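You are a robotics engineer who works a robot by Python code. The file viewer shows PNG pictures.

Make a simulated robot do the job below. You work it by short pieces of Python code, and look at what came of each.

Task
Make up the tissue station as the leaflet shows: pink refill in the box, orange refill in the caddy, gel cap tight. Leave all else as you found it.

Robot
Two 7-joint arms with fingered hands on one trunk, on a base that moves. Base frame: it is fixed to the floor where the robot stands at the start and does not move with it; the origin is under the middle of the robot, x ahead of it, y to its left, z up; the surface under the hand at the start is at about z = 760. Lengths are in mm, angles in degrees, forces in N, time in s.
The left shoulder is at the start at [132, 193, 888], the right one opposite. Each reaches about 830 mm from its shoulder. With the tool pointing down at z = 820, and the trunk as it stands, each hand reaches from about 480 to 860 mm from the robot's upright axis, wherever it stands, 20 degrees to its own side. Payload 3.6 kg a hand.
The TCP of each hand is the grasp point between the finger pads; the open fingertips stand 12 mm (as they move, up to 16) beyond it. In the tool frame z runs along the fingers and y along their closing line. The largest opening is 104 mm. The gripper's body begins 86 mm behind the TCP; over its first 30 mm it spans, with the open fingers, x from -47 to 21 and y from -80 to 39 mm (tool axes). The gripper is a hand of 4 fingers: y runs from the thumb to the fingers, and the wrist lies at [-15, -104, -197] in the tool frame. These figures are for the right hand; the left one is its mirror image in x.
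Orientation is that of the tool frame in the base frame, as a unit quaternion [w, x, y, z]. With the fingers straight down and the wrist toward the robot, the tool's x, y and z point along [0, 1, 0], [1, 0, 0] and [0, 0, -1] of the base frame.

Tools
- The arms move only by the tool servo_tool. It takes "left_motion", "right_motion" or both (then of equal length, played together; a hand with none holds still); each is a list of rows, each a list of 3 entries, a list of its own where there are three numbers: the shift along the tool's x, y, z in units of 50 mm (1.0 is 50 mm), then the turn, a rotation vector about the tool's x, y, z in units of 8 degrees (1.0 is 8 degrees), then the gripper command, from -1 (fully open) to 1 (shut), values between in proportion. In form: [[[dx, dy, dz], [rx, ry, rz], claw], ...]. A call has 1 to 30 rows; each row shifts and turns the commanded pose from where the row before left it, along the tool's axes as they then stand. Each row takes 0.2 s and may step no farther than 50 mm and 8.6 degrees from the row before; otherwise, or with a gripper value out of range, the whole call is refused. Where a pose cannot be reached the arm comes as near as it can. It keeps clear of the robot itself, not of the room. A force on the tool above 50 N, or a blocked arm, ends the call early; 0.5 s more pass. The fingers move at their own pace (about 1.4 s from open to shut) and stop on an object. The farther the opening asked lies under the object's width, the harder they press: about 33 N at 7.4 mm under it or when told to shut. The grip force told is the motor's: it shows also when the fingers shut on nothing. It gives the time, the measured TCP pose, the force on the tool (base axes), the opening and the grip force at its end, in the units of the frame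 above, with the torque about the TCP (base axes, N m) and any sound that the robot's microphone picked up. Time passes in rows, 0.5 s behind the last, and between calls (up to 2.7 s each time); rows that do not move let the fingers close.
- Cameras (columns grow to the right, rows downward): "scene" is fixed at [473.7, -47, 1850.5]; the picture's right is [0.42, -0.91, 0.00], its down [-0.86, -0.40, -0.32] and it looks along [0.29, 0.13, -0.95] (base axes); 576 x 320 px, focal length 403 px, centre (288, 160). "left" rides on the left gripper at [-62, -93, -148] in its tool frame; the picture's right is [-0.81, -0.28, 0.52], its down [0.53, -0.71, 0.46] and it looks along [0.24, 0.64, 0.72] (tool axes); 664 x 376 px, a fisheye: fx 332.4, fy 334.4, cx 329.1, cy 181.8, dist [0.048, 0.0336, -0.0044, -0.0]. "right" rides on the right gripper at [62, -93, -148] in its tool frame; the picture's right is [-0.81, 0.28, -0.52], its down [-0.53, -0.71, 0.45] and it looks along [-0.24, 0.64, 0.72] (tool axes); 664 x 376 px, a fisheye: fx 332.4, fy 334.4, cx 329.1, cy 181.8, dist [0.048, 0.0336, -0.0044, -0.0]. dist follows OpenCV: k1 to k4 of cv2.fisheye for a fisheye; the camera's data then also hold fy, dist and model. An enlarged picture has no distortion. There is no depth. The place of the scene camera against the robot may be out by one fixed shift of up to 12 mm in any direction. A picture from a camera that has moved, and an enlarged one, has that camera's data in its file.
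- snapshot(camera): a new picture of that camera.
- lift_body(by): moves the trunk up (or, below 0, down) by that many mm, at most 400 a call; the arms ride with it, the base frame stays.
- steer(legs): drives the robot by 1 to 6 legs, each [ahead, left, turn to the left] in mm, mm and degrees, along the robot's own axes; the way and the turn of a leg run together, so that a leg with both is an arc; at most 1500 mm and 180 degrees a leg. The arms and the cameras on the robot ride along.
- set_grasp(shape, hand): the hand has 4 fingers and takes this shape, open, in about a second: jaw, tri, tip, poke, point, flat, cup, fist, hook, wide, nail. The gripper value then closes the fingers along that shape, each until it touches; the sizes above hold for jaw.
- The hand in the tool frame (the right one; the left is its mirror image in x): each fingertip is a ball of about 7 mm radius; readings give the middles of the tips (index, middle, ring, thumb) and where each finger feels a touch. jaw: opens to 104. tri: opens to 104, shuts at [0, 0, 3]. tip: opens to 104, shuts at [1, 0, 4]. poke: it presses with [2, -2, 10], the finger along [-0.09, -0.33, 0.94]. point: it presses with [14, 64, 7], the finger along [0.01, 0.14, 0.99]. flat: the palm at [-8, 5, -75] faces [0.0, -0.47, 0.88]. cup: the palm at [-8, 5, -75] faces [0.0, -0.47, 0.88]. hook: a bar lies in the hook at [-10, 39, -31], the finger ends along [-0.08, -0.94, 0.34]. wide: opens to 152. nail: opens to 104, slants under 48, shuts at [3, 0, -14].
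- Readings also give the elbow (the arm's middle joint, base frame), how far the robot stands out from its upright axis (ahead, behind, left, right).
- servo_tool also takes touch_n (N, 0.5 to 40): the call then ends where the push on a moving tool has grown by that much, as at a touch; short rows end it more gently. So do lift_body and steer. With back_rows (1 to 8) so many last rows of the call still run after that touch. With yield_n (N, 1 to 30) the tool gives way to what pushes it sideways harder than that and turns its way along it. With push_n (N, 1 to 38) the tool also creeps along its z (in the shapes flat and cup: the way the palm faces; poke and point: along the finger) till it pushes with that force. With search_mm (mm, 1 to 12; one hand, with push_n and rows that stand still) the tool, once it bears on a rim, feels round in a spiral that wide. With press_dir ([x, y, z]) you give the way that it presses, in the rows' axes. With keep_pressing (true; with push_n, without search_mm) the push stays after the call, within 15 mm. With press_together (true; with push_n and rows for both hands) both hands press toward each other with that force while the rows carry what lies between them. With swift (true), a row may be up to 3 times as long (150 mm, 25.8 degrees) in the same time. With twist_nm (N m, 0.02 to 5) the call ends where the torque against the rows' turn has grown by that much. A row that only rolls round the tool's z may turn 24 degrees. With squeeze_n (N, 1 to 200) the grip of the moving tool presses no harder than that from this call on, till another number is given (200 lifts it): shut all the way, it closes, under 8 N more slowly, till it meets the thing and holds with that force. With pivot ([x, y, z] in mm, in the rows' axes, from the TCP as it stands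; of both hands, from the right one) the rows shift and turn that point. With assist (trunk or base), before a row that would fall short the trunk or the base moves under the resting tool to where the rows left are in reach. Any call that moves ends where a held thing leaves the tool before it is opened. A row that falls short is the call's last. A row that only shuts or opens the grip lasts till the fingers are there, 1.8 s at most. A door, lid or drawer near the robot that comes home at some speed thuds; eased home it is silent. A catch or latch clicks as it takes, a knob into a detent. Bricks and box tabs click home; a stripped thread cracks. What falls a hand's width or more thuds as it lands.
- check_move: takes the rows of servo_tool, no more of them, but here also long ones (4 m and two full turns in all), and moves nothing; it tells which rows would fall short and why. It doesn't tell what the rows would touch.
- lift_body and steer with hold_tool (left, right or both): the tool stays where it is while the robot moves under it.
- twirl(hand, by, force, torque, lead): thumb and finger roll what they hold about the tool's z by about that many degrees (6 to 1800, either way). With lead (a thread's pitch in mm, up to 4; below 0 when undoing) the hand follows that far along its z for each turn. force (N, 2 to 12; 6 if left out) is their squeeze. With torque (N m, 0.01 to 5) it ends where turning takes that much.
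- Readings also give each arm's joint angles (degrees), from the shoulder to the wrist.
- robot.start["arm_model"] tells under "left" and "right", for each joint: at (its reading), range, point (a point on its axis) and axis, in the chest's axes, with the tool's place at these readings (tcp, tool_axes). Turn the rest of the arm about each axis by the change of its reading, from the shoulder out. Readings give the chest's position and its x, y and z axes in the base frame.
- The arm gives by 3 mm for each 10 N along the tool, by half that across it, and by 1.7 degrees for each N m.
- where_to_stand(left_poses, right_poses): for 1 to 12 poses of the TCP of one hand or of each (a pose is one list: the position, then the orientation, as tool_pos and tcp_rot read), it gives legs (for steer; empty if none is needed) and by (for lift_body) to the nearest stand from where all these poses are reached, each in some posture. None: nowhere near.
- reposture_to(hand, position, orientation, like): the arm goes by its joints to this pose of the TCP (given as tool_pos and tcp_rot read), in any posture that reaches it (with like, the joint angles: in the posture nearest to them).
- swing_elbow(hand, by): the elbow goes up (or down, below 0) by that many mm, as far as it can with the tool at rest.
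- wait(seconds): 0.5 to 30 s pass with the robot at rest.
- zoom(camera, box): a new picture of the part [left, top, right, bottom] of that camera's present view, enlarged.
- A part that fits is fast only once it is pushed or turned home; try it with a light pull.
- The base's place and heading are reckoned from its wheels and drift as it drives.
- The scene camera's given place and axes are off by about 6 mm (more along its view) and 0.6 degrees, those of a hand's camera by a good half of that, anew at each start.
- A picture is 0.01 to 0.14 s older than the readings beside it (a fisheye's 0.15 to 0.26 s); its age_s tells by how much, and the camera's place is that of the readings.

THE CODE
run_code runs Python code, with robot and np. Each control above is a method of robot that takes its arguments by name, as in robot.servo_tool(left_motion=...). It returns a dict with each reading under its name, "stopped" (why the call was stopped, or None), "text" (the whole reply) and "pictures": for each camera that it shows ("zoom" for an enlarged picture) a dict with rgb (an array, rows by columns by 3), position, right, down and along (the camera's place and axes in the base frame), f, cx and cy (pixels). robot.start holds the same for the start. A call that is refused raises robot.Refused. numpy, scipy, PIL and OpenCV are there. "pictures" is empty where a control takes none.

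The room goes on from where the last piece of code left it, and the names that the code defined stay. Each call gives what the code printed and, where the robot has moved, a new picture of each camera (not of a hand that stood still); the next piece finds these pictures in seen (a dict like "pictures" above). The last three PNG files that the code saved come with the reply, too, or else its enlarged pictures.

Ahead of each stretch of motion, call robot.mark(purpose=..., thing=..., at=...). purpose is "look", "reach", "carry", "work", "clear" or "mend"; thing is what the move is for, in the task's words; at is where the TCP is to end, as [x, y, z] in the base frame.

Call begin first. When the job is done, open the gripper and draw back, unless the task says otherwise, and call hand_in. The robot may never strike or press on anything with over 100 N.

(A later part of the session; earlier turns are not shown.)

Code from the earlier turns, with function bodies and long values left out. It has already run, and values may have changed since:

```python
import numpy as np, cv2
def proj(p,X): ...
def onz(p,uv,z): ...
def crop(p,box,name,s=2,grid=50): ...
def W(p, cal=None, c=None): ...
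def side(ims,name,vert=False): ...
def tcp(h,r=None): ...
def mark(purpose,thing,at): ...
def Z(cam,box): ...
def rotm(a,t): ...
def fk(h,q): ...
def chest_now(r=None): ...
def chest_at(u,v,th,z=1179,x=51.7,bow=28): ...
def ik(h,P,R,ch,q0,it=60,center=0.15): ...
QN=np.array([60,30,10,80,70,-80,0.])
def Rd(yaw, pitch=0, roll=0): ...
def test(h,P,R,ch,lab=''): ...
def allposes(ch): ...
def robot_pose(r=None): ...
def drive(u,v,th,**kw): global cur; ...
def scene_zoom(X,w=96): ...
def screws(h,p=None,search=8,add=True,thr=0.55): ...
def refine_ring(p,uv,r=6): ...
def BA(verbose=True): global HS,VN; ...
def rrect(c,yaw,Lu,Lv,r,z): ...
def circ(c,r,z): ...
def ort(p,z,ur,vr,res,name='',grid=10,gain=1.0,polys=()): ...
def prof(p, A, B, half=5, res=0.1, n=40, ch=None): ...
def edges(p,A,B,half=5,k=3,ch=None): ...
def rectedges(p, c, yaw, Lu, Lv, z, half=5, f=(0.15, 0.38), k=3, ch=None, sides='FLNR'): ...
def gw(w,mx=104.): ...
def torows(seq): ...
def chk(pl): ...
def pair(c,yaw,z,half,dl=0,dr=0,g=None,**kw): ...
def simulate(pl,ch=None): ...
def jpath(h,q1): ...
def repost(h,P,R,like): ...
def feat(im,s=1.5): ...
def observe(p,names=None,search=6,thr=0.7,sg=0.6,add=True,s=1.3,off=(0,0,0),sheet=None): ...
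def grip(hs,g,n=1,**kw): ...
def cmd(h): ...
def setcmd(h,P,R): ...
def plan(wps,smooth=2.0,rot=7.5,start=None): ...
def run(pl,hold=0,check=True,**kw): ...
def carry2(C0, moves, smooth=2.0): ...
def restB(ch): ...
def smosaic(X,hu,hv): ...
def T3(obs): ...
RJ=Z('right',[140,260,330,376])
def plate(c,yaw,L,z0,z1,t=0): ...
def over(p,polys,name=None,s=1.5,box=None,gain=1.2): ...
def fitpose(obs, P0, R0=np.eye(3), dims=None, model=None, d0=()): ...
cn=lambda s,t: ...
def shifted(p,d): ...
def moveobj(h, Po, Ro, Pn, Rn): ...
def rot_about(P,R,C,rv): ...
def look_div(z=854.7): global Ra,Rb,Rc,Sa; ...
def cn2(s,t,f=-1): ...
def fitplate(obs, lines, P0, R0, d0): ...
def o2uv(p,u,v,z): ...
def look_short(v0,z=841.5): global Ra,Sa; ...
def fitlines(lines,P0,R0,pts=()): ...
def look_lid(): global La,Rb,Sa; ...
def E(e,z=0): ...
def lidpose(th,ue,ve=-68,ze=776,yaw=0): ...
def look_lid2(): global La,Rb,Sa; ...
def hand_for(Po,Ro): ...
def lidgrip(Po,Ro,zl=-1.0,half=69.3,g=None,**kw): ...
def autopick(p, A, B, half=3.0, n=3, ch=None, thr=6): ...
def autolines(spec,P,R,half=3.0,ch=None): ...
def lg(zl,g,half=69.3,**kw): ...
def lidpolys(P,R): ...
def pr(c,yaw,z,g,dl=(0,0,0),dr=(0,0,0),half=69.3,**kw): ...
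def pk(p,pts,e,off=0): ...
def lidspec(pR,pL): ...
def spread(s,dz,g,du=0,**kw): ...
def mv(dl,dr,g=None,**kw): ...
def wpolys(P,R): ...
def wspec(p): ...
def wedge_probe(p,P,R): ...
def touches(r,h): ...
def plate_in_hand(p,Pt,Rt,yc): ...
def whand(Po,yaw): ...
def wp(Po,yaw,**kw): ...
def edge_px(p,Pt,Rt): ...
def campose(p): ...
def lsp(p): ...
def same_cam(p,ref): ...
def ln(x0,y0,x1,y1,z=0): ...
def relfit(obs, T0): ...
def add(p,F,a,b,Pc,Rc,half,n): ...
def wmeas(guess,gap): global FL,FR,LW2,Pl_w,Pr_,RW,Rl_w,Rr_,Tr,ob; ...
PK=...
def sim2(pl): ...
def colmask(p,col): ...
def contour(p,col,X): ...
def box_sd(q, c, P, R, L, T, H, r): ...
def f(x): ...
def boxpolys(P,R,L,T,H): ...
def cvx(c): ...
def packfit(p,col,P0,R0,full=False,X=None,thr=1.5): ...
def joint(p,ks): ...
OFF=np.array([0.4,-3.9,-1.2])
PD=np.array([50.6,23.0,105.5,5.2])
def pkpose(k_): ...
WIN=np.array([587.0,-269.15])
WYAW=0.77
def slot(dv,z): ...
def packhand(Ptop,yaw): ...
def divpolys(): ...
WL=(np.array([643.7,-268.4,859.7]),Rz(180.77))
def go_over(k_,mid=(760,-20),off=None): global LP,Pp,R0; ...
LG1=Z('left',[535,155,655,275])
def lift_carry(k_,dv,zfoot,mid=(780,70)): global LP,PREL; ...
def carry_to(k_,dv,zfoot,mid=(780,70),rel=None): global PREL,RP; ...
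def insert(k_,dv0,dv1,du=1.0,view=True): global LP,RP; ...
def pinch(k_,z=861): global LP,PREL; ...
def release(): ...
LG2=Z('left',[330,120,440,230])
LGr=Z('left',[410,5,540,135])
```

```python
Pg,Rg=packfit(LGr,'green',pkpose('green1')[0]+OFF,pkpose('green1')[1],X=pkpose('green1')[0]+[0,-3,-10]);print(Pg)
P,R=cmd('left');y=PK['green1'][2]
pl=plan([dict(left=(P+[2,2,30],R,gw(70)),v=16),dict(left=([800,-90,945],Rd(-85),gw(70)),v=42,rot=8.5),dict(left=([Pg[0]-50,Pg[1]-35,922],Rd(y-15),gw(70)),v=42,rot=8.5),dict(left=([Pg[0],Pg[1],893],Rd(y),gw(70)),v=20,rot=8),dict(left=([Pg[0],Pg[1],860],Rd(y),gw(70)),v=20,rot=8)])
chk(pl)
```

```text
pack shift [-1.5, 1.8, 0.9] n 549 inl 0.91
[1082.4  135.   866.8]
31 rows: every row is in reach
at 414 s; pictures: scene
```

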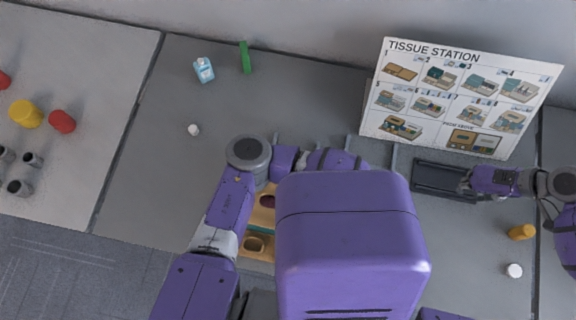

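```python
release()
P,R=cmd('left');Pp,R0=Pg.copy(),Rg.copy()
mark('reach','green pack',[Pg[0],Pg[1],893])
pl=plan([dict(left=(P+[2,2,30],R,gw(70)),v=16),dict(left=([800,-90,945],Rd(-85),gw(70)),v=42,rot=8.5),dict(left=([Pg[0]-50,Pg[1]-35,922],Rd(y-15),gw(70)),v=42,rot=8.5),dict(left=([Pg[0]-2,Pg[1],893],Rd(y),gw(70)),v=20,rot=8)])
r=run(pl,hold=3)
LP=Z('left',[260,140,480,360]);Pp,R0=packfit(LP,'green',Pp,R0,X=Pp+[0,0,-6]);over(LP,boxpolys(Pp,R0,*PD[:3]),'a.png',s=1.3,gain=1.5);pass
```

```text
3 rows: every row is in reach
l P[ 587.2 -278.4  875.6] yaw -179.4 tilt 0.4 F[-0.1  0.2  0.7] M[0.04, -0.03, 0.0] w 73.2 g 0.0 elb[ 696.2   -5.2 1058.8] q[ 97   6 -88 103 106 -90 -82]
t 415.3 left joints allow a turn about the tool's z of: [120.0, -150.0]
  off l [0.3 0.9 0.5] [0.02, 0.16, -0.0]
30 rows: every row is in reach
l P[1079.1  134.7  893.4] yaw 22.7 tilt 0.1 F[ 0.5 -0.8 -0.1] M[0.0, -0.04, -0.01] w 73.2 g 0.1 elb[ 688.5  110.8 1119.5] q[106  27 -76  34  56 -54  36]
t 422.6 left_mean force: [0.13, -0.02, 0.15] | right_mean force: [0.2, -0.15, -0.05] | left joints allow a turn about the tool's z of: [20.0, -20.0]
  off l [-1.3 -0.3  0.4] [0.07, 0.09, 0.2]
pack shift [1.4, -0.4, -1.2] n 376 inl 0.97
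at 423 s; pictures: scene, left, a.png
```

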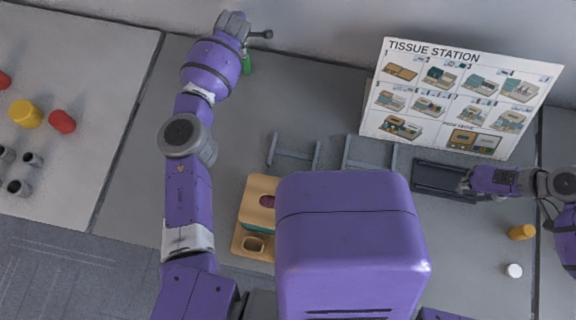

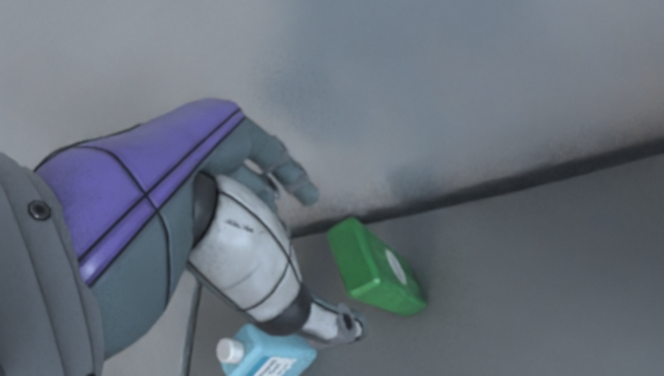

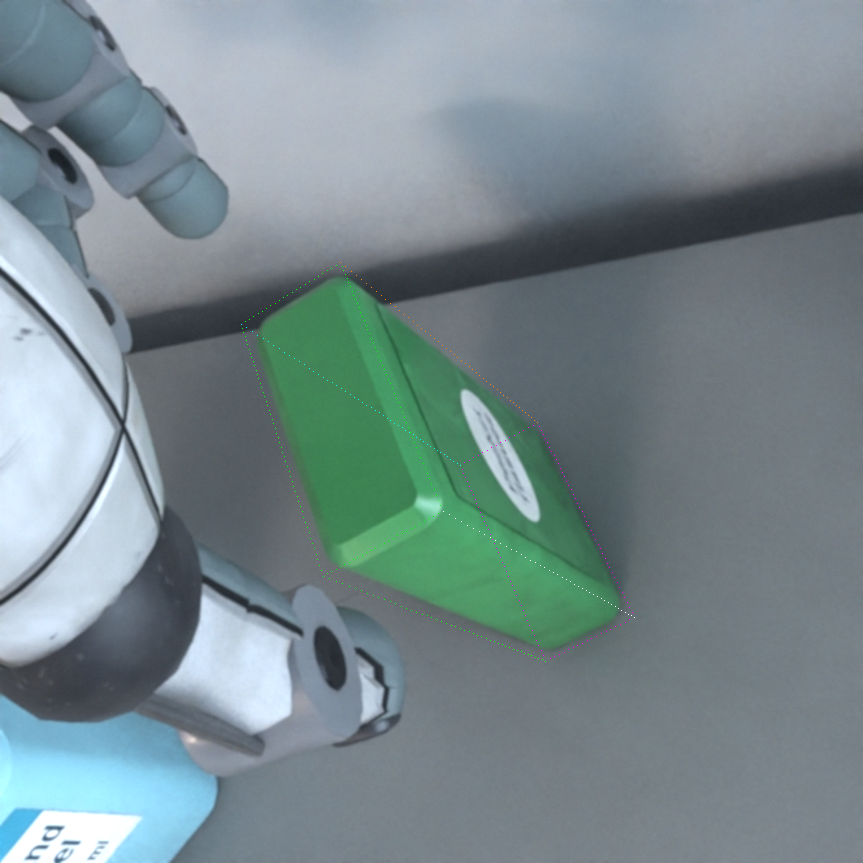

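```python
import inspect
print(Pp, R0, tcp('left'), tcp('right'))
```

```text
[1083.8  134.7  866.8] [[ 0.9 -0.4  0. ]
 [ 0.4  0.9  0. ]
 [ 0.   0.   1. ]] (array([1079.1,  134.7,  893.4]), array([[-0.4,  0.9, -0. ],
       [ 0.9,  0.4,  0. ],
       [ 0. , -0. , -1. ]])) (array([ 776. , -500.5,  932.2]), array([[-1. ,  0.2,  0. ],
       [ 0.2,  1. , -0. ],
       [-0. , -0. , -1. ]]))
at 423 s; pictures: none, as the robot has not moved
```

```python
np.set_printoptions(precision=2,suppress=True)
if pinch('green1',z=860): lift_carry('green1',-45,890)
```

```text
6 rows: every row is in reach
l P[1083.79  136.54  859.6 ] yaw 22.2 tilt 0.3 F[-0.65 -0.17 -0.4 ] M[0.02, -0.0, 0.0] w 68.6 g 0.0 elb[ 699.49   71.13 1110.  ] q[104  20 -73  18  59 -47  27]
t 424.0 left joints allow a turn about the tool's z of: [10.0, 0.0]
  off l [-1.22  1.61 -0.08] [0.06, 0.25, -0.0]
tcp in pack frame [ 0.67  1.75 -7.2 ]
l P[1083.77  136.95  859.7 ] yaw 22.3 tilt 0.3 F[ 0.53 -0.41  0.  ] M[-0.03, -0.03, 0.01] w 45.7 g 8.1 elb[ 699.49   71.13 1110.  ] q[104  20 -73  18  59 -47  27]
t 425.5 left_mean force: [0.09, -0.02, -0.05] | left_touch: [[0.1, 25.0, 4.0], -, -, [-0.5, -26.3, 3.2]] | right_mean force: [0.12, 0.06, 0.05] | left joints allow a turn about the tool's z of: [10.0, 0.0]
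  tips [[0.0, 30.9, 3.8], [9.8, -4.1, -48.7], [25.2, -6.6, -56.9], [-0.9, -32.0, 3.4]]
5 rows: every row is in reach
l P[1085.1   136.47  891.1 ] yaw 22.3 tilt 0.3 F[ 0.43 -0.9   0.4 ] M[0.03, -0.01, -0.02] w 45.4 g 7.6 elb[ 696.39   91.27 1119.8 ] q[106  24 -74  27  57 -52  31]
t 427.1 left_mean force: [-0.13, -0.13, -0.03] | left_touch: [[0.1, 24.3, 4.4], -, -, [-0.1, -27.1, 3.0]] | right_mean force: [0.16, 0.25, 0.39] | left joints allow a turn about the tool's z of: [10.0, -10.0]
  off l [0.09 1.54 1.42] [0.06, 0.25, 0.15]
pack shift [-1.8, 0.0, -1.2, -0.2, 0.4, 0.4] n 332 inl 0.99
foot in hand: assumed [-2.4  -0.45 98.4 ] seen [-1.74 -2.93 99.65] top seen [-1.43 -2.48 -5.85]
at 427 s; pictures: scene, left, a.png
```

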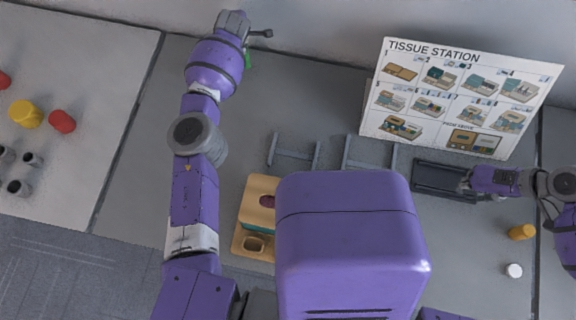

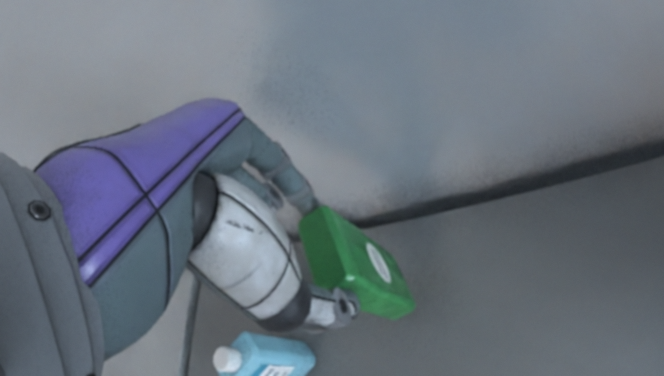

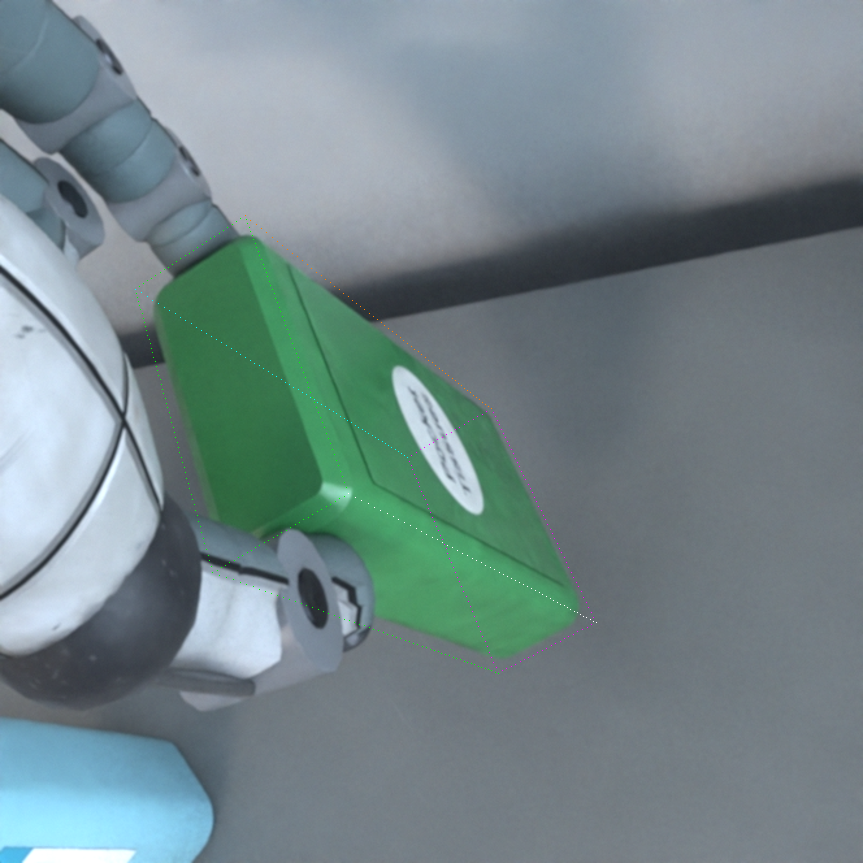

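```python
r=carry_to('green1',-46,890,mid=(800,-20),rel=[-1.6,-2.1,-5.9])
```

```text
29 rows: every row is in reach
l P[ 584.66 -317.8   989.2 ] yaw -179.0 tilt 0.1 F[-0.41 -0.53 -0.3 ] M[-0.0, -0.02, 0.01] w 45.3 g 8.1 elb[ 709.66  -46.03 1129.5 ] q[109  -2 -79 100 119 -93 -74]
t 434.2 left_mean force: [-0.33, -0.19, -0.54] | left_touch: [[-0.6, 25.1, 3.8], -, -, [1.8, -26.2, 3.3]] | right_mean force: [-0.15, -0.17, 0.02] | left joints allow a turn about the tool's z of: [80.0, -130.0]
  off l [-0.88 -1.02 -0.4 ] [0.09, 0.07, 0.25]
foot vs slot [ -1.02  -0.86 889.6 ]
at 434 s; pictures: scene, left, b.png
```

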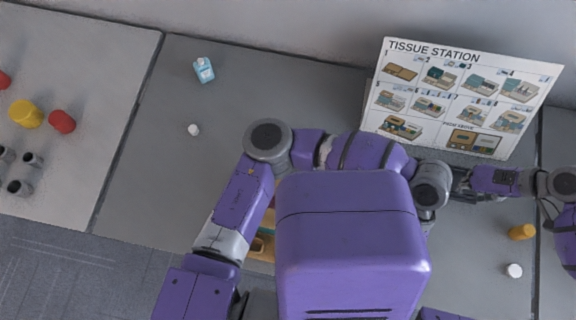

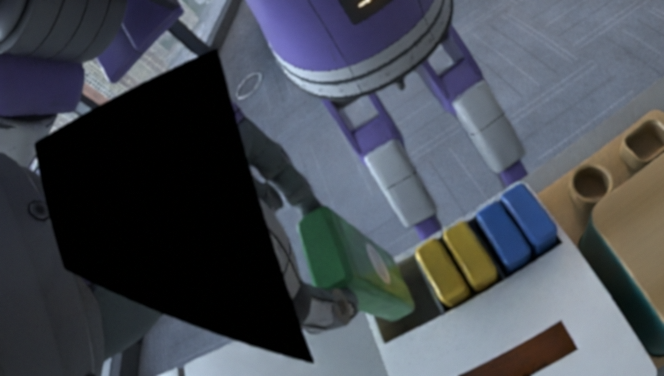

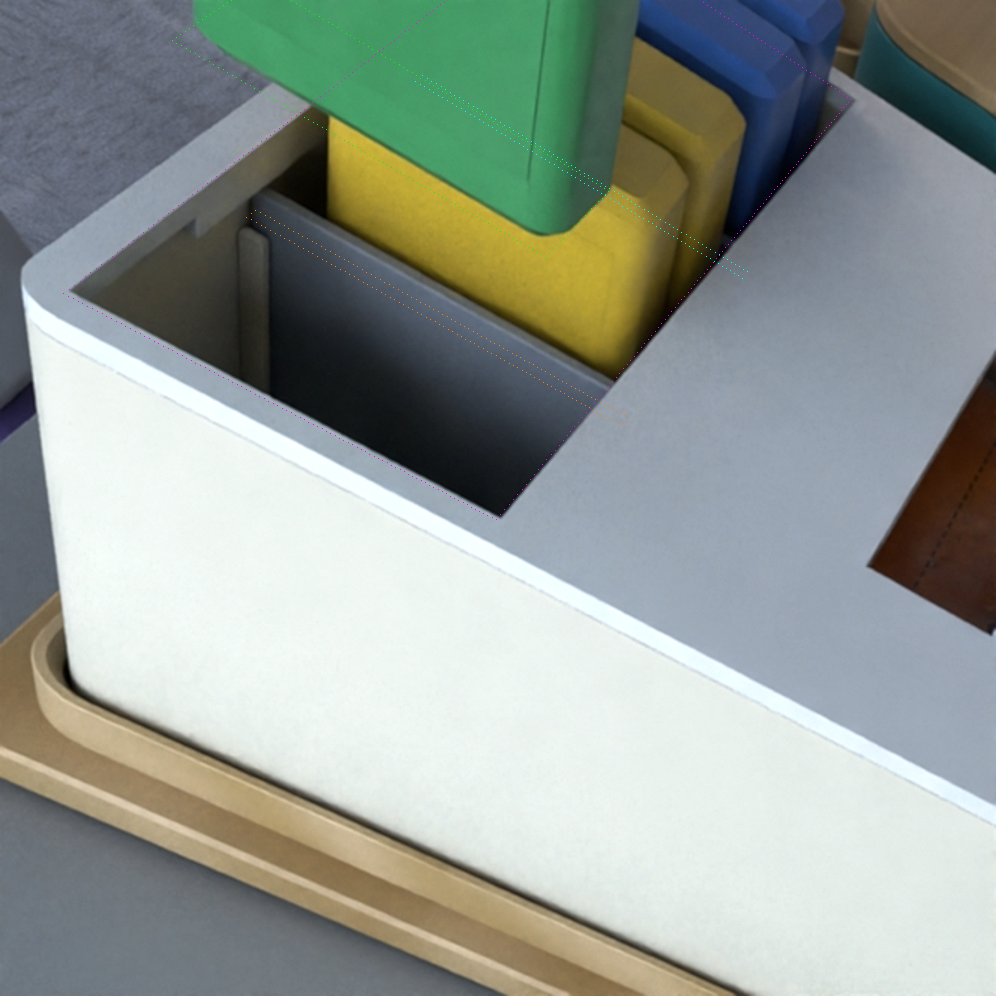

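```python
r=insert('green1',-45.5,-43.3,du=0.8)
```

```text
25 rows: every row is in reach
STOPPED stopped in row 25 (left hand): the force on the tool changed by as much as was asked; the commanded pose now lies on the row's line, as far along as the tool got
l P[ 585.48 -313.78  873.1 ] yaw -179.0 tilt 0.1 F[ 0.45 -0.3   0.7 ] M[0.03, -0.03, -0.01] w 45.2 g 8.1 elb[ 699.71  -39.79 1077.9 ] q[100   0 -92  97 109 -86 -83]
t 440.1 left_touch: [[0.2, 24.7, 3.6], -, -, [0.7, -26.1, 3.3]] | left joints allow a turn about the tool's z of: [120.0, -150.0] | stopped in row 25 (left hand): the force on the tool changed by as much as was asked; the commanded pose now lies on the row's line, as far along as the tool got
  off l [-0.82  0.29  1.5 ] [0.09, 0.07, 0.25]
top vs slot [ -0.02   0.29 879.  ]
at 440 s; pictures: scene, left, a.png
```

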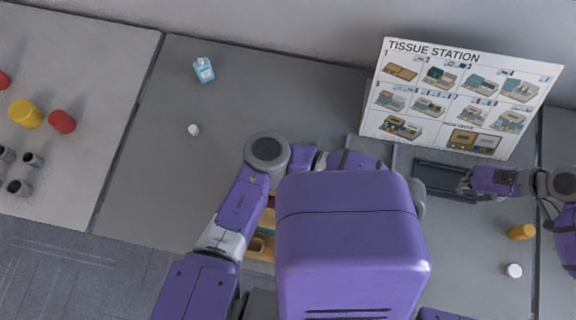

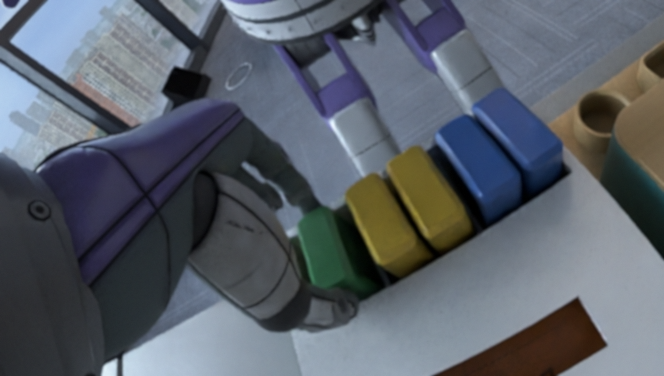

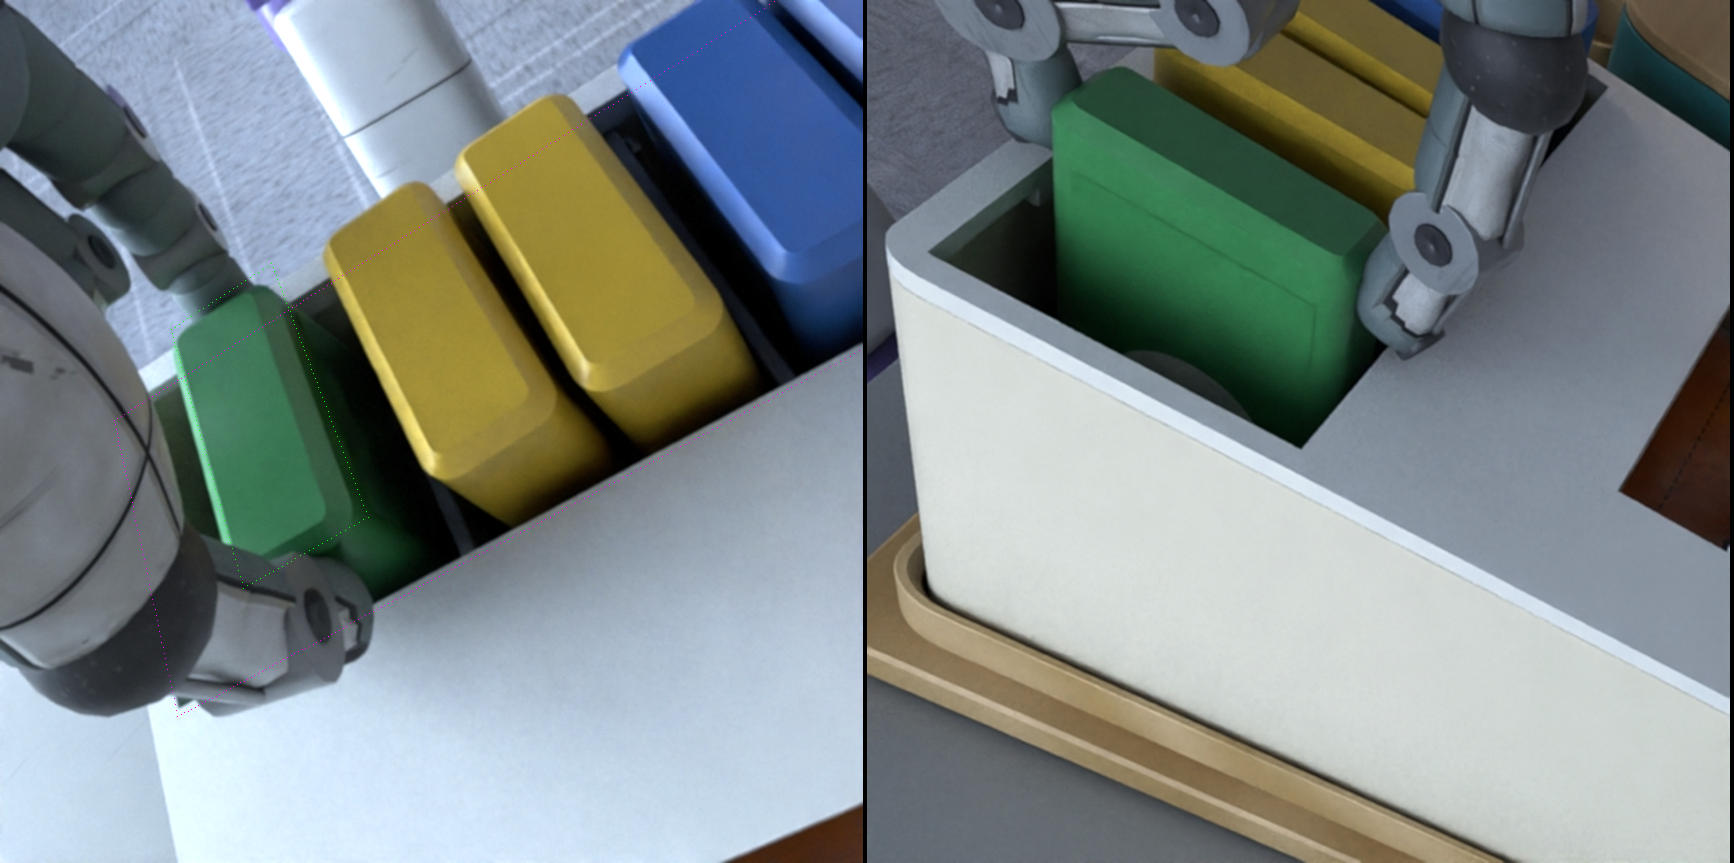

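```python
r=release()
print(PK,PD,WIN,WYAW,WL)
```

```text
3 rows: every row is in reach
l P[ 585.92 -313.16  875.3 ] yaw -179.0 tilt 0.1 F[ 0.76 -0.77 -0.1 ] M[-0.02, 0.01, -0.01] w 70.4 g 0.0 elb[ 701.11  -38.45 1076.2 ] q[100   0 -91  97 109 -86 -83]
t 441.8 left joints allow a turn about the tool's z of: [120.0, -150.0]
  off l [0.44 0.63 0.7 ] [-0.0, 0.0, -0.0]
{'blue1': (np.float64(824.2362342603036), np.float64(322.1413905433943), np.float64(34.18457413479465)), 'blue2': (np.float64(901.6992688335537), np.float64(342.0059929961501), np.float64(66.9279201435464)), 'yellow1': (np.float64(710.0241922033197), np.float64(351.6631730621241), np.float64(67.61762995882222)), 'yellow2': (np.float64(924.9461115948825), np.float64(263.9926114549636), np.float64(13.902441384530066)), 'green1': (np.float64(1083.578733491742), np.float64(137.1373029545396), np.float64(22.47138352312919)), 'green2': (np.float64(885.0882323858666), np.float64(-655.014317739085), np.float64(-43.26268212971812))} [ 50.6  23.  105.5   5.2] [ 587.   -269.15] 0.77 (array([ 643.7, -268.4,  859.7]), array([[-1.  ,  0.01,  0.  ],
       [-0.01, -1.  ,  0.  ],
       [ 0.  ,  0.  ,  1.  ]]))
at 442 s; pictures: scene, left
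```

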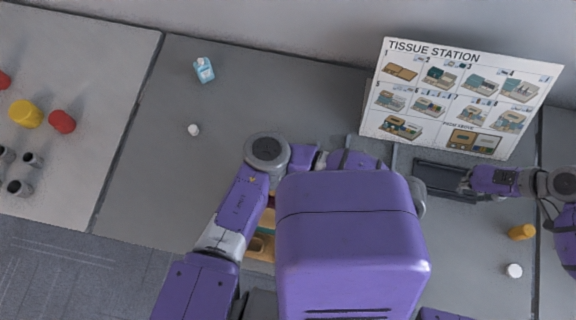

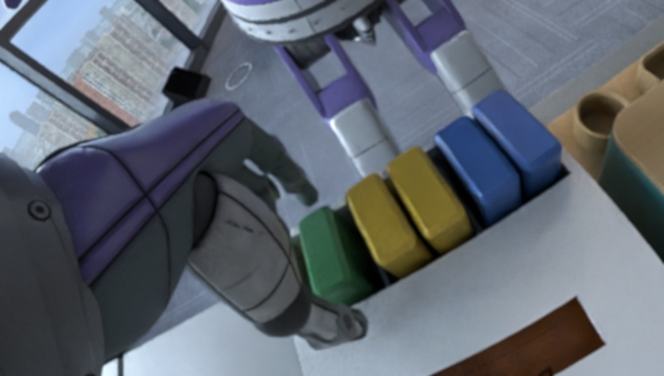

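```python
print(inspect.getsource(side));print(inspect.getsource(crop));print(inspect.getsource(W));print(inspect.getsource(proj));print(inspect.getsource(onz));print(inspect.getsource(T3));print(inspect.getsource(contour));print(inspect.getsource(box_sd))
S1=Z('scene',[170,45,230,145]);S2=Z('scene',[490,205,560,290])
side([over(LG1,[],s=0.9,gain=1.3),over(LG2,[],s=0.9,gain=1.3)],'a.png')
side([over(S1,[],s=1,gain=1.2),over(S2,[],s=1,gain=1.2)],'b.png')
over(RJ,[],'c.png',s=1,gain=1.3)
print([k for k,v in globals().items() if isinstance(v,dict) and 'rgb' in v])
```

```text
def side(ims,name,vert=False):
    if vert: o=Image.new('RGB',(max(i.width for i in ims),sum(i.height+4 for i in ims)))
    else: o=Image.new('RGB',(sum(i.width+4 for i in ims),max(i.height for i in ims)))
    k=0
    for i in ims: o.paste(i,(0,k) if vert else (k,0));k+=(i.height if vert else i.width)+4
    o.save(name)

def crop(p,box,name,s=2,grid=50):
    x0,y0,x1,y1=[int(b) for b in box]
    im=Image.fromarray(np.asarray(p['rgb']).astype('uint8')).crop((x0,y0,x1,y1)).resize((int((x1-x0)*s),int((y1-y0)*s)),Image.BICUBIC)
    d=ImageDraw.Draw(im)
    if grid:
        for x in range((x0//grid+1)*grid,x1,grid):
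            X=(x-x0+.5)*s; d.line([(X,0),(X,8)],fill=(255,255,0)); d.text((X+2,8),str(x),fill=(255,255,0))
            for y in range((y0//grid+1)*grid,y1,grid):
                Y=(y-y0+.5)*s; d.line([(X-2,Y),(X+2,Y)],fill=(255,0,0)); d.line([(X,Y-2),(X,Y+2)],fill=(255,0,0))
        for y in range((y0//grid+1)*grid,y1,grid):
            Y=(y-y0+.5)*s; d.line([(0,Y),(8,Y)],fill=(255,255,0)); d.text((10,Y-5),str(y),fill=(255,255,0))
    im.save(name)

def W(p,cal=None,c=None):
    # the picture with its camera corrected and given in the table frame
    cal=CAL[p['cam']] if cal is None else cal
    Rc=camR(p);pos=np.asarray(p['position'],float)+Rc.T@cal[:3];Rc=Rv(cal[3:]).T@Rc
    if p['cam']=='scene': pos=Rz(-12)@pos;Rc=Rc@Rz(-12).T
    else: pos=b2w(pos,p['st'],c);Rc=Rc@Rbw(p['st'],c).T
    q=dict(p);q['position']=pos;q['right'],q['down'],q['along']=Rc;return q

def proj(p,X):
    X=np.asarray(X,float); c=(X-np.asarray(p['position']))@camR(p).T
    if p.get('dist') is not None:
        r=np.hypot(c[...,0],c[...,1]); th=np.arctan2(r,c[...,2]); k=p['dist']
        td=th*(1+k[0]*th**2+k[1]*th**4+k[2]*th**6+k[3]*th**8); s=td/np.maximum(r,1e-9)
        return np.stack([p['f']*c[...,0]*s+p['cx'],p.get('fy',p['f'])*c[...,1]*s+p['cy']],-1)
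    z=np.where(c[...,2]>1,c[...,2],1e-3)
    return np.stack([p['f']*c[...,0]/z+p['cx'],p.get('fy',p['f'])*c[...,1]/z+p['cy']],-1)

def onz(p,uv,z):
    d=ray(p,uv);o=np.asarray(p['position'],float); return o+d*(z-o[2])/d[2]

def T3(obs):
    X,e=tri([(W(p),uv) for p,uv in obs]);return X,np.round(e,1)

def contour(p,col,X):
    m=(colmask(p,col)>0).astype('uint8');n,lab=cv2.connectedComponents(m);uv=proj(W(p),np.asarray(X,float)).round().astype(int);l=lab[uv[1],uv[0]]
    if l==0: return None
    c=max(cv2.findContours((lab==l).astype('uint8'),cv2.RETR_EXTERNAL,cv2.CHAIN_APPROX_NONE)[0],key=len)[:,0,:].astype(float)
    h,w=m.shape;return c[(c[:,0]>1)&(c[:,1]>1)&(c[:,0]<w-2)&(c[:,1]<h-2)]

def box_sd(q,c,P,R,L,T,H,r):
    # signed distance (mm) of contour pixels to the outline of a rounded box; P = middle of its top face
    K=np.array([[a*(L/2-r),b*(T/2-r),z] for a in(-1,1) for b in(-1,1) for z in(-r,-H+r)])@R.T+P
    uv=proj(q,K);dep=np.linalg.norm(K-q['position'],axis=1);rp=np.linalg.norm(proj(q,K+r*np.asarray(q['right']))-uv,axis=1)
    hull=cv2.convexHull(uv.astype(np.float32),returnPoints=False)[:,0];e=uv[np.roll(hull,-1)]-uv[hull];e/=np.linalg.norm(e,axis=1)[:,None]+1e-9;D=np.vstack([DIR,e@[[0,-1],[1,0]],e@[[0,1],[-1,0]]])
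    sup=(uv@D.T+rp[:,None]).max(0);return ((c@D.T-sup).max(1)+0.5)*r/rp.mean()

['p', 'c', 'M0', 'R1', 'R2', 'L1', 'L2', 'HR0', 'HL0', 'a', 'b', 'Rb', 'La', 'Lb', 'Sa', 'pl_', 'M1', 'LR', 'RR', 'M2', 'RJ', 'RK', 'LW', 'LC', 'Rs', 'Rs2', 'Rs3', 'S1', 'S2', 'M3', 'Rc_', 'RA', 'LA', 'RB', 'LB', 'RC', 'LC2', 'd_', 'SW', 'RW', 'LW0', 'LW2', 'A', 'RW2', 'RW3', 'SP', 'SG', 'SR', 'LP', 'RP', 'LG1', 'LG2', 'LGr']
at 442 s; pictures: a.png, b.png, c.png
```

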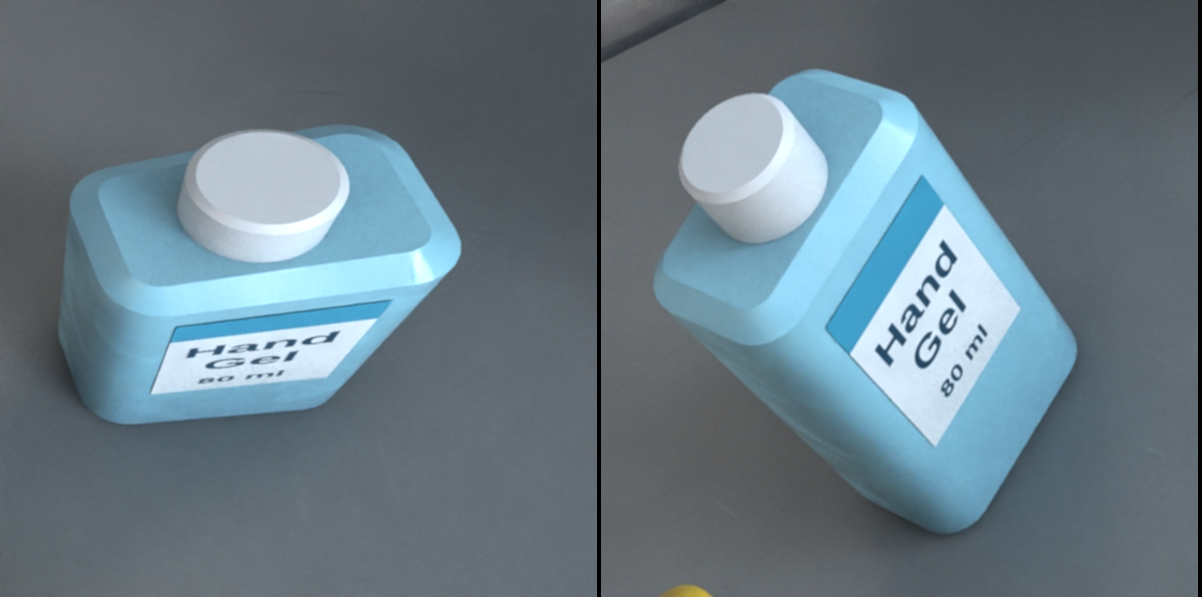

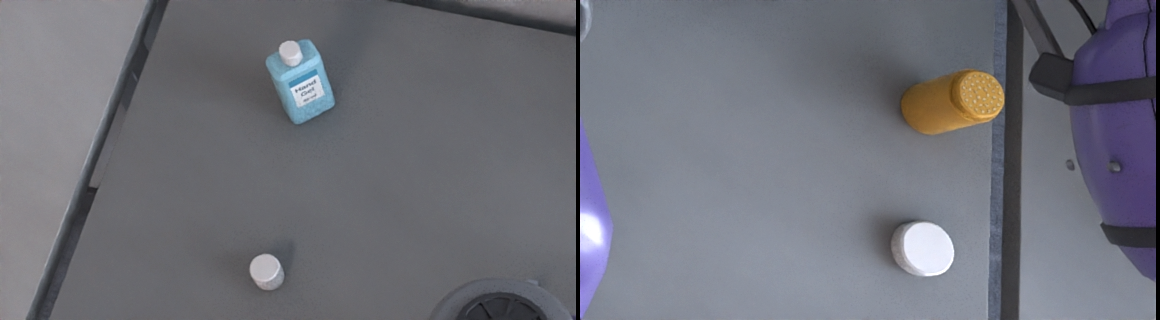

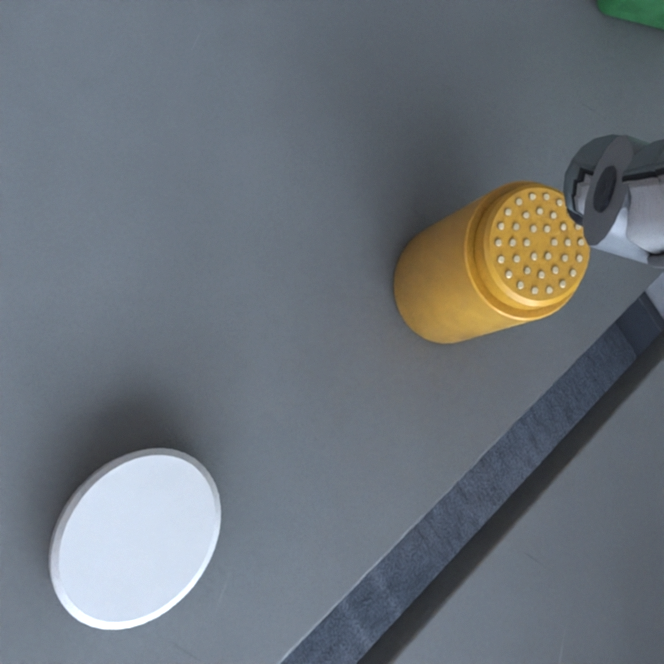

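```python
ch=chest_now()
for y in (-43.3,136.7): test('right',np.array([885,-655,860.]),Rd(y),ch,'g2 %d'%y)
for z in (875,990): test('right',slot(-69.5,z),Rd(181),ch,'slot')
for y in range(-90,181,30): test('left',np.array([1015,242,856.]),Rd(y),ch,'gel %d'%y)
```

```text
  g2 -43    r err   0.0 margin  39 (j6) q[ 64  62 -38  92  35 -76  65] elb[ 517. -661. 1055.]
  g2 136    r err  50.4 margin   1 (j4) q[ 108   31  -41    3   51 -111 -166] elb[ 680. -536. 1144.]
  slot      r err   0.0 margin  16 (j4) q[ 101   47  -92  128  108  -92 -100] elb[ 626. -602. 1103.]
  slot      r err   0.0 margin  12 (j4) q[116  48 -85 132 129 -97 -93] elb[ 634. -605. 1167.]
  gel -90   l err 100.8 margin   7 (j4) q[ 104   31  -24    9   59  -95 -119] elb[ 676.  143. 1134.]
  gel -60   l err  55.6 margin  24 (j4) q[ 92  35 -18  26  66 -78 -86] elb[ 651.  163. 1083.]
  gel -30   l err  22.7 margin  15 (j4) q[ 96  30   1  17  42 -69 -66] elb[ 665.  148. 1097.]
  gel 0     l err   0.0 margin  38 (j4) q[ 86  39 -32  40  56 -56 -15] elb[ 633.  176. 1061.]
  gel 30    l err   0.0 margin  49 (j4) q[ 80  32 -17  51  19 -66  24] elb[ 634.  147. 1026.]
  gel 60    l err   0.0 margin  39 (j4) q[ 93  33 -51  41  24 -73  67] elb[ 662.  140. 1072.]
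  gel 90    l err  19.5 margin  15 (j4) q[101  20 -48  17  13 -80  88] elb[ 698.   76. 1103.]
  gel 120   l err  54.8 margin   8 (j4) q[104  17 -52  10  18 -90 111] elb[ 705.   61. 1119.]
  gel 150   l err  94.0 margin   8 (j6) q[  96   14    2   24  -22 -107  128] elb[ 696.   69. 1088.]
  gel 180   l err 129.7 margin   0 (j7) q[ 103   30  -58   26   56 -105 -172] elb[ 682.  125. 1114.]
at 442 s; pictures: none, as the robot has not moved
```

```python
for z in (866,900):
  for y in (20,0,-20,-40,-60,-80,-100,-130,-160,-180,-210,-240,-270): test('left',np.array([564.5,-20,z]),Rd(y),ch,'gs %d'%y)
for y in (0,40,80,120,150,180,210): test('right',np.array([565.5,-104,850.]),Rd(y),ch,'js %d'%y)
for y in (-90,-45,0,45,90): 
    test('right',np.array([752,-692,822.]),Rd(y),ch,'jar %d'%y);test('right',np.array([652,-692,768.]),Rd(y),ch,'jcap %d'%y)
for y in (-45,0,45,90,120): test('left',np.array([841,230,775.]),Rd(y),ch,'gcap %d'%y)
```

```text
gs 20     l err 196.3 margin   0 (j4) q[  32   67  -67  144  -13 -115   94] elb[ 428.  268. 1024.]
  gs 0      l err 330.9 margin   0 (j4) q[-49   2   2 144   1 -72   2] elb[ 107.    5. 1073.]
  gs -20    l err 216.2 margin   0 (j4) q[-30   8  16 144  28 -80 -11] elb[160.  46. 983.]
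  gs -40    l err 141.8 margin   0 (j4) q[-22  26  23 144  49 -79 -18] elb[212. 139. 972.]
  gs -60    l err  88.2 margin   0 (j4) q[-17  44  23 144  66 -73 -26] elb[ 271.  218. 1001.]
  gs -80    l err  42.6 margin   0 (j4) q[ -9  58  17 144  79 -71 -40] elb[ 331.  261. 1028.]
  gs -100   l err   4.8 margin   0 (j4) q[  6  69   1 144  91 -70 -54] elb[ 392.  284. 1059.]
  gs -130   l err   0.0 margin   6 (j4) q[ 47  70 -39 138 100 -81 -74] elb[ 467.  280. 1065.]
  gs -160   l err   0.0 margin   9 (j4) q[ -41  126   39  135  118  -59 -104] elb[ 598.  233. 1223.]
  gs -180   l err   0.0 margin  10 (j4) q[  95   58  -89  134  104  -94 -103] elb[ 582.  239. 1097.]
  gs -210   l err 168.3 margin   0 (j2) q[-13 147  12 141 153 -29 172] elb[ 600.  156. 1354.]
  gs -240   l err  94.4 margin   0 (j2) q[  14  -23  -17  142  -92 -115   72] elb[ 364. -138.  889.]
  gs -270   l err  28.7 margin   0 (j2) q[   2  -23  -28  144  -81 -114   60] elb[ 306. -142.  906.]
  gs 20     l err 255.5 margin   0 (j4) q[  48   77  -74  144    0 -115  103] elb[ 447.  289. 1082.]
  gs 0      l err 410.0 margin   0 (j1) q[-66   4   7 144   1 -60   9] elb[  92.   18. 1164.]
  gs -20    l err 282.1 margin   0 (j4) q[-34   9  23 144  33 -85  -6] elb[ 146.   52. 1005.]
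  gs -40    l err 172.6 margin   0 (j4) q[-22  29  31 144  56 -81 -11] elb[217. 158. 983.]
  gs -60    l err 111.6 margin   0 (j4) q[-18  47  31 144  73 -75 -21] elb[ 279.  232. 1014.]
  gs -80    l err  63.0 margin   0 (j4) q[-10  61  25 144  86 -72 -36] elb[ 339.  271. 1043.]
  gs -100   l err  23.6 margin   0 (j4) q[  6  73   8 144  97 -71 -51] elb[ 399.  291. 1078.]
  gs -130   l err   0.0 margin   3 (j4) q[ 53  72 -37 141 106 -83 -71] elb[ 473.  284. 1080.]
  gs -160   l err   0.0 margin   7 (j4) q[ -36  123   42  137  122  -64 -102] elb[ 583.  241. 1236.]
  gs -180   l err   0.0 margin   7 (j4) q[ 100   58  -88  137  111  -95 -100] elb[ 586.  242. 1116.]
  gs -210   l err 165.1 margin   0 (j2) q[ -6 147  16 144 152 -37 172] elb[ 575.  155. 1378.]
  gs -240   l err 116.4 margin   0 (j2) q[  21  -23  -20  144 -103 -115   62] elb[ 395. -139.  887.]
  gs -270   l err  46.1 margin   0 (j2) q[   8  -23  -30  144  -89 -115   50] elb[ 330. -143.  899.]
  js 0      r err   0.0 margin   8 (j2) q[ -2 -15 -65 130 -61 -91  30] elb[ 267. -285.  911.]
  js 40     r err   0.0 margin   4 (j4) q[ 10  -5 -58 140 -24 -95   0] elb[ 324. -338.  874.]
  js 80     r err   0.0 margin   7 (j4) q[ 54  17 -69 137  32 -89   8] elb[ 545. -458.  900.]
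  js 120    r err   0.0 margin  19 (j4) q[ 74  18 -76 125  69 -76 -25] elb[ 627. -464.  965.]
  js 150    r err   0.0 margin  31 (j4) q[ 86  12 -84 113  90 -78 -54] elb[ 668. -430. 1009.]
  js 180    r err   0.0 margin  25 (j2) q[ 96   2 -93 102 104 -85 -82] elb[ 692. -378. 1053.]
  js 210    r err 298.1 margin   0 (j2) q[  18  -23  -32   96  -89 -115  132] elb[ 378. -257.  891.]
  jar -90   r err   0.0 margin  19 (j2) q[ 54  -4  42 104 -46 -89  34] elb[ 560. -391.  901.]
  jcap -90  r err   0.0 margin  28 (j4) q[  8  79 -15 116  33 -87 130] elb[ 407. -698. 1101.]
  jar -45   r err   0.0 margin  26 (j6) q[ 38  10  40 112  -1 -89   4] elb[ 475. -466.  876.]
  jcap -45  r err   0.0 margin  25 (j4) q[ 32  99 -60 119  11 -46 123] elb[ 414. -705. 1199.]
  jar 0     r err   0.0 margin  36 (j6) q[ 22  35  35 101  49 -79 -21] elb[ 402. -586.  925.]
  jcap 0    r err   0.0 margin  37 (j4) q[ -5  34  41 107  60 -62 -24] elb[ 286. -584.  953.]
  jar 45    r err   0.0 margin  36 (j6) q[ 26  58  16  78  89 -79 -66] elb[ 423. -661. 1011.]
  jcap 45   r err   0.0 margin  38 (j6) q[  1  48  35  88  89 -77 -74] elb[ 336. -637.  987.]
  jar 90    r err   0.0 margin  19 (j6) q[  66   65  -37   52  106  -96 -112] elb[ 512. -668. 1070.]
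  jcap 90   r err   0.0 margin  27 (j6) q[  20   68   -2   70  107  -88 -114] elb[ 415. -682. 1052.]
  gcap -45  l err   0.0 margin  44 (j6) q[ 48  50  -7  67  82 -71 -63] elb[502. 230. 992.]
  gcap 0    l err   0.0 margin  53 (j4) q[ 32  44   5  91  46 -61  -3] elb[450. 211. 952.]
  gcap 45   l err   0.0 margin  42 (j6) q[ 43  56 -26  97  22 -73  72] elb[ 479.  244. 1001.]
  gcap 90   l err   0.0 margin  21 (j2) q[ 56  -2  29  84 -47 -88  56] elb[576.  -7. 910.]
  gcap 120  l err   0.0 margin  17 (j6) q[ 68  -1  33  66 -59 -98  84] elb[624.  -0. 949.]
at 442 s; pictures: none, as the robot has not moved
```

```python
def marg(h,P,R,ch):
    best=-999
    for q0 in (QN,[100,0,-40,70,60,-100,40],[40,60,40,90,0,-60,-60],[40,60,40,90,90,-60,90]):
        q,err,mg,el=ik(h,np.array(P,float),R,ch,q0);best=max(best,mg.min() if err<1 else -err)
        if best>25: break
    return int(best)
for st in [(170,-20,0),(150,-120,0),(110,-120,0),(130,-200,0),(150,-200,0)]:
    c_=chest_at(*st);print(st)
    print('  L gel sock',[(y,marg('left',[564.5,-20,866],Rd(y),c_)) for y in (90,60,30,0,-30,-60,-90,-120,-150,-180)])
    print('  R jar sock',[(y,marg('right',[565.5,-104,845],Rd(y),c_)) for y in (-60,-30,0,30,60,90,120)])
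    print('  L gcap',[(y,marg('left',[841,230,775],Rd(y),c_)) for y in (-30,0,30,60,90)])
    print('  R jcap',[(y,marg('right',[652,-692,768],Rd(y),c_)) for y in (-90,-60,-30,0,30)])
print(chest_now()[0],robot_pose())
```

```text
(170, -20, 0)
  L gel sock [(90, -31), (60, 3), (30, 10), (0, 12), (-30, 10), (-60, 16), (-90, 27), (-120, 35), (-150, 27), (-180, 18)]
  R jar sock [(-60, 6), (-30, 11), (0, 6), (30, 7), (60, 15), (90, 27), (120, 33)]
  L gcap [(-30, 46), (0, 45), (30, 38), (60, 29), (90, -16)]
  R jcap [(-90, 38), (-60, 49), (-30, 41), (0, -16), (30, -65)]
(150, -120, 0)
  L gel sock [(90, -31), (60, 8), (30, 8), (0, 6), (-30, 8), (-60, 17), (-90, 29), (-120, 31), (-150, 23), (-180, 15)]
  R jar sock [(-60, 8), (-30, 8), (0, 13), (30, 18), (60, 23), (90, 35), (120, 35)]
  L gcap [(-30, -13), (0, 40), (30, 43), (60, 27), (90, -28)]
  R jcap [(-90, 30), (-60, 43), (-30, 56), (0, 55), (30, 16)]
(110, -120, 0)
  L gel sock [(90, -3), (60, 9), (30, 9), (0, 14), (-30, 17), (-60, 26), (-90, 38), (-120, 29), (-150, 20), (-180, 12)]
  R jar sock [(-60, 9), (-30, 9), (0, 18), (30, 25), (60, 32), (90, 41), (120, 33)]
  L gcap [(-30, -45), (0, -13), (30, -6), (60, -24), (90, -64)]
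  R jcap [(-90, 35), (-60, 46), (-30, 58), (0, 42), (30, -21)]
(130, -200, 0)
  L gel sock [(90, 1), (60, 6), (30, 10), (0, 8), (-30, 13), (-60, 24), (-90, 37), (-120, 27), (-150, 18), (-180, 12)]
  R jar sock [(-60, 8), (-30, 9), (0, 15), (30, 26), (60, 35), (90, 39), (120, 34)]
  L gcap [(-30, -55), (0, -23), (30, -8), (60, -23), (90, -53)]
  R jcap [(-90, 26), (-60, 35), (-30, 50), (0, 55), (30, 45)]
(150, -200, 0)
  L gel sock [(90, -7), (60, 5), (30, 6), (0, 4), (-30, 9), (-60, 20), (-90, 32), (-120, 28), (-150, 20), (-180, 13)]
  R jar sock [(-60, 8), (-30, 9), (0, 13), (30, 27), (60, 31), (90, 40), (120, 36)]
  L gcap [(-30, -39), (0, -6), (30, 29), (60, -7), (90, -38)]
  R jcap [(-90, 25), (-60, 33), (-30, 50), (0, 55), (30, 46)]
[ 385.76 -200.35 1181.2 ] [ 330.57 -200.62   -0.24]
at 442 s; pictures: none, as the robot has not moved
```

```python
print(LG1['rgb'].shape,W(LG1)['position'],W(LG2)['position'],LG1['f'],LG2['f'])
crop(LG1,[150,100,450,330],'a.png',s=3);crop(LG2,[50,60,300,300],'b.png',s=3)
```

```text
(664, 664, 3) [ 927.78  227.71 1036.02] [ 857.24  175.29 1037.62] 1002.2 1922.6
at 442 s; pictures: a.png, b.png
```

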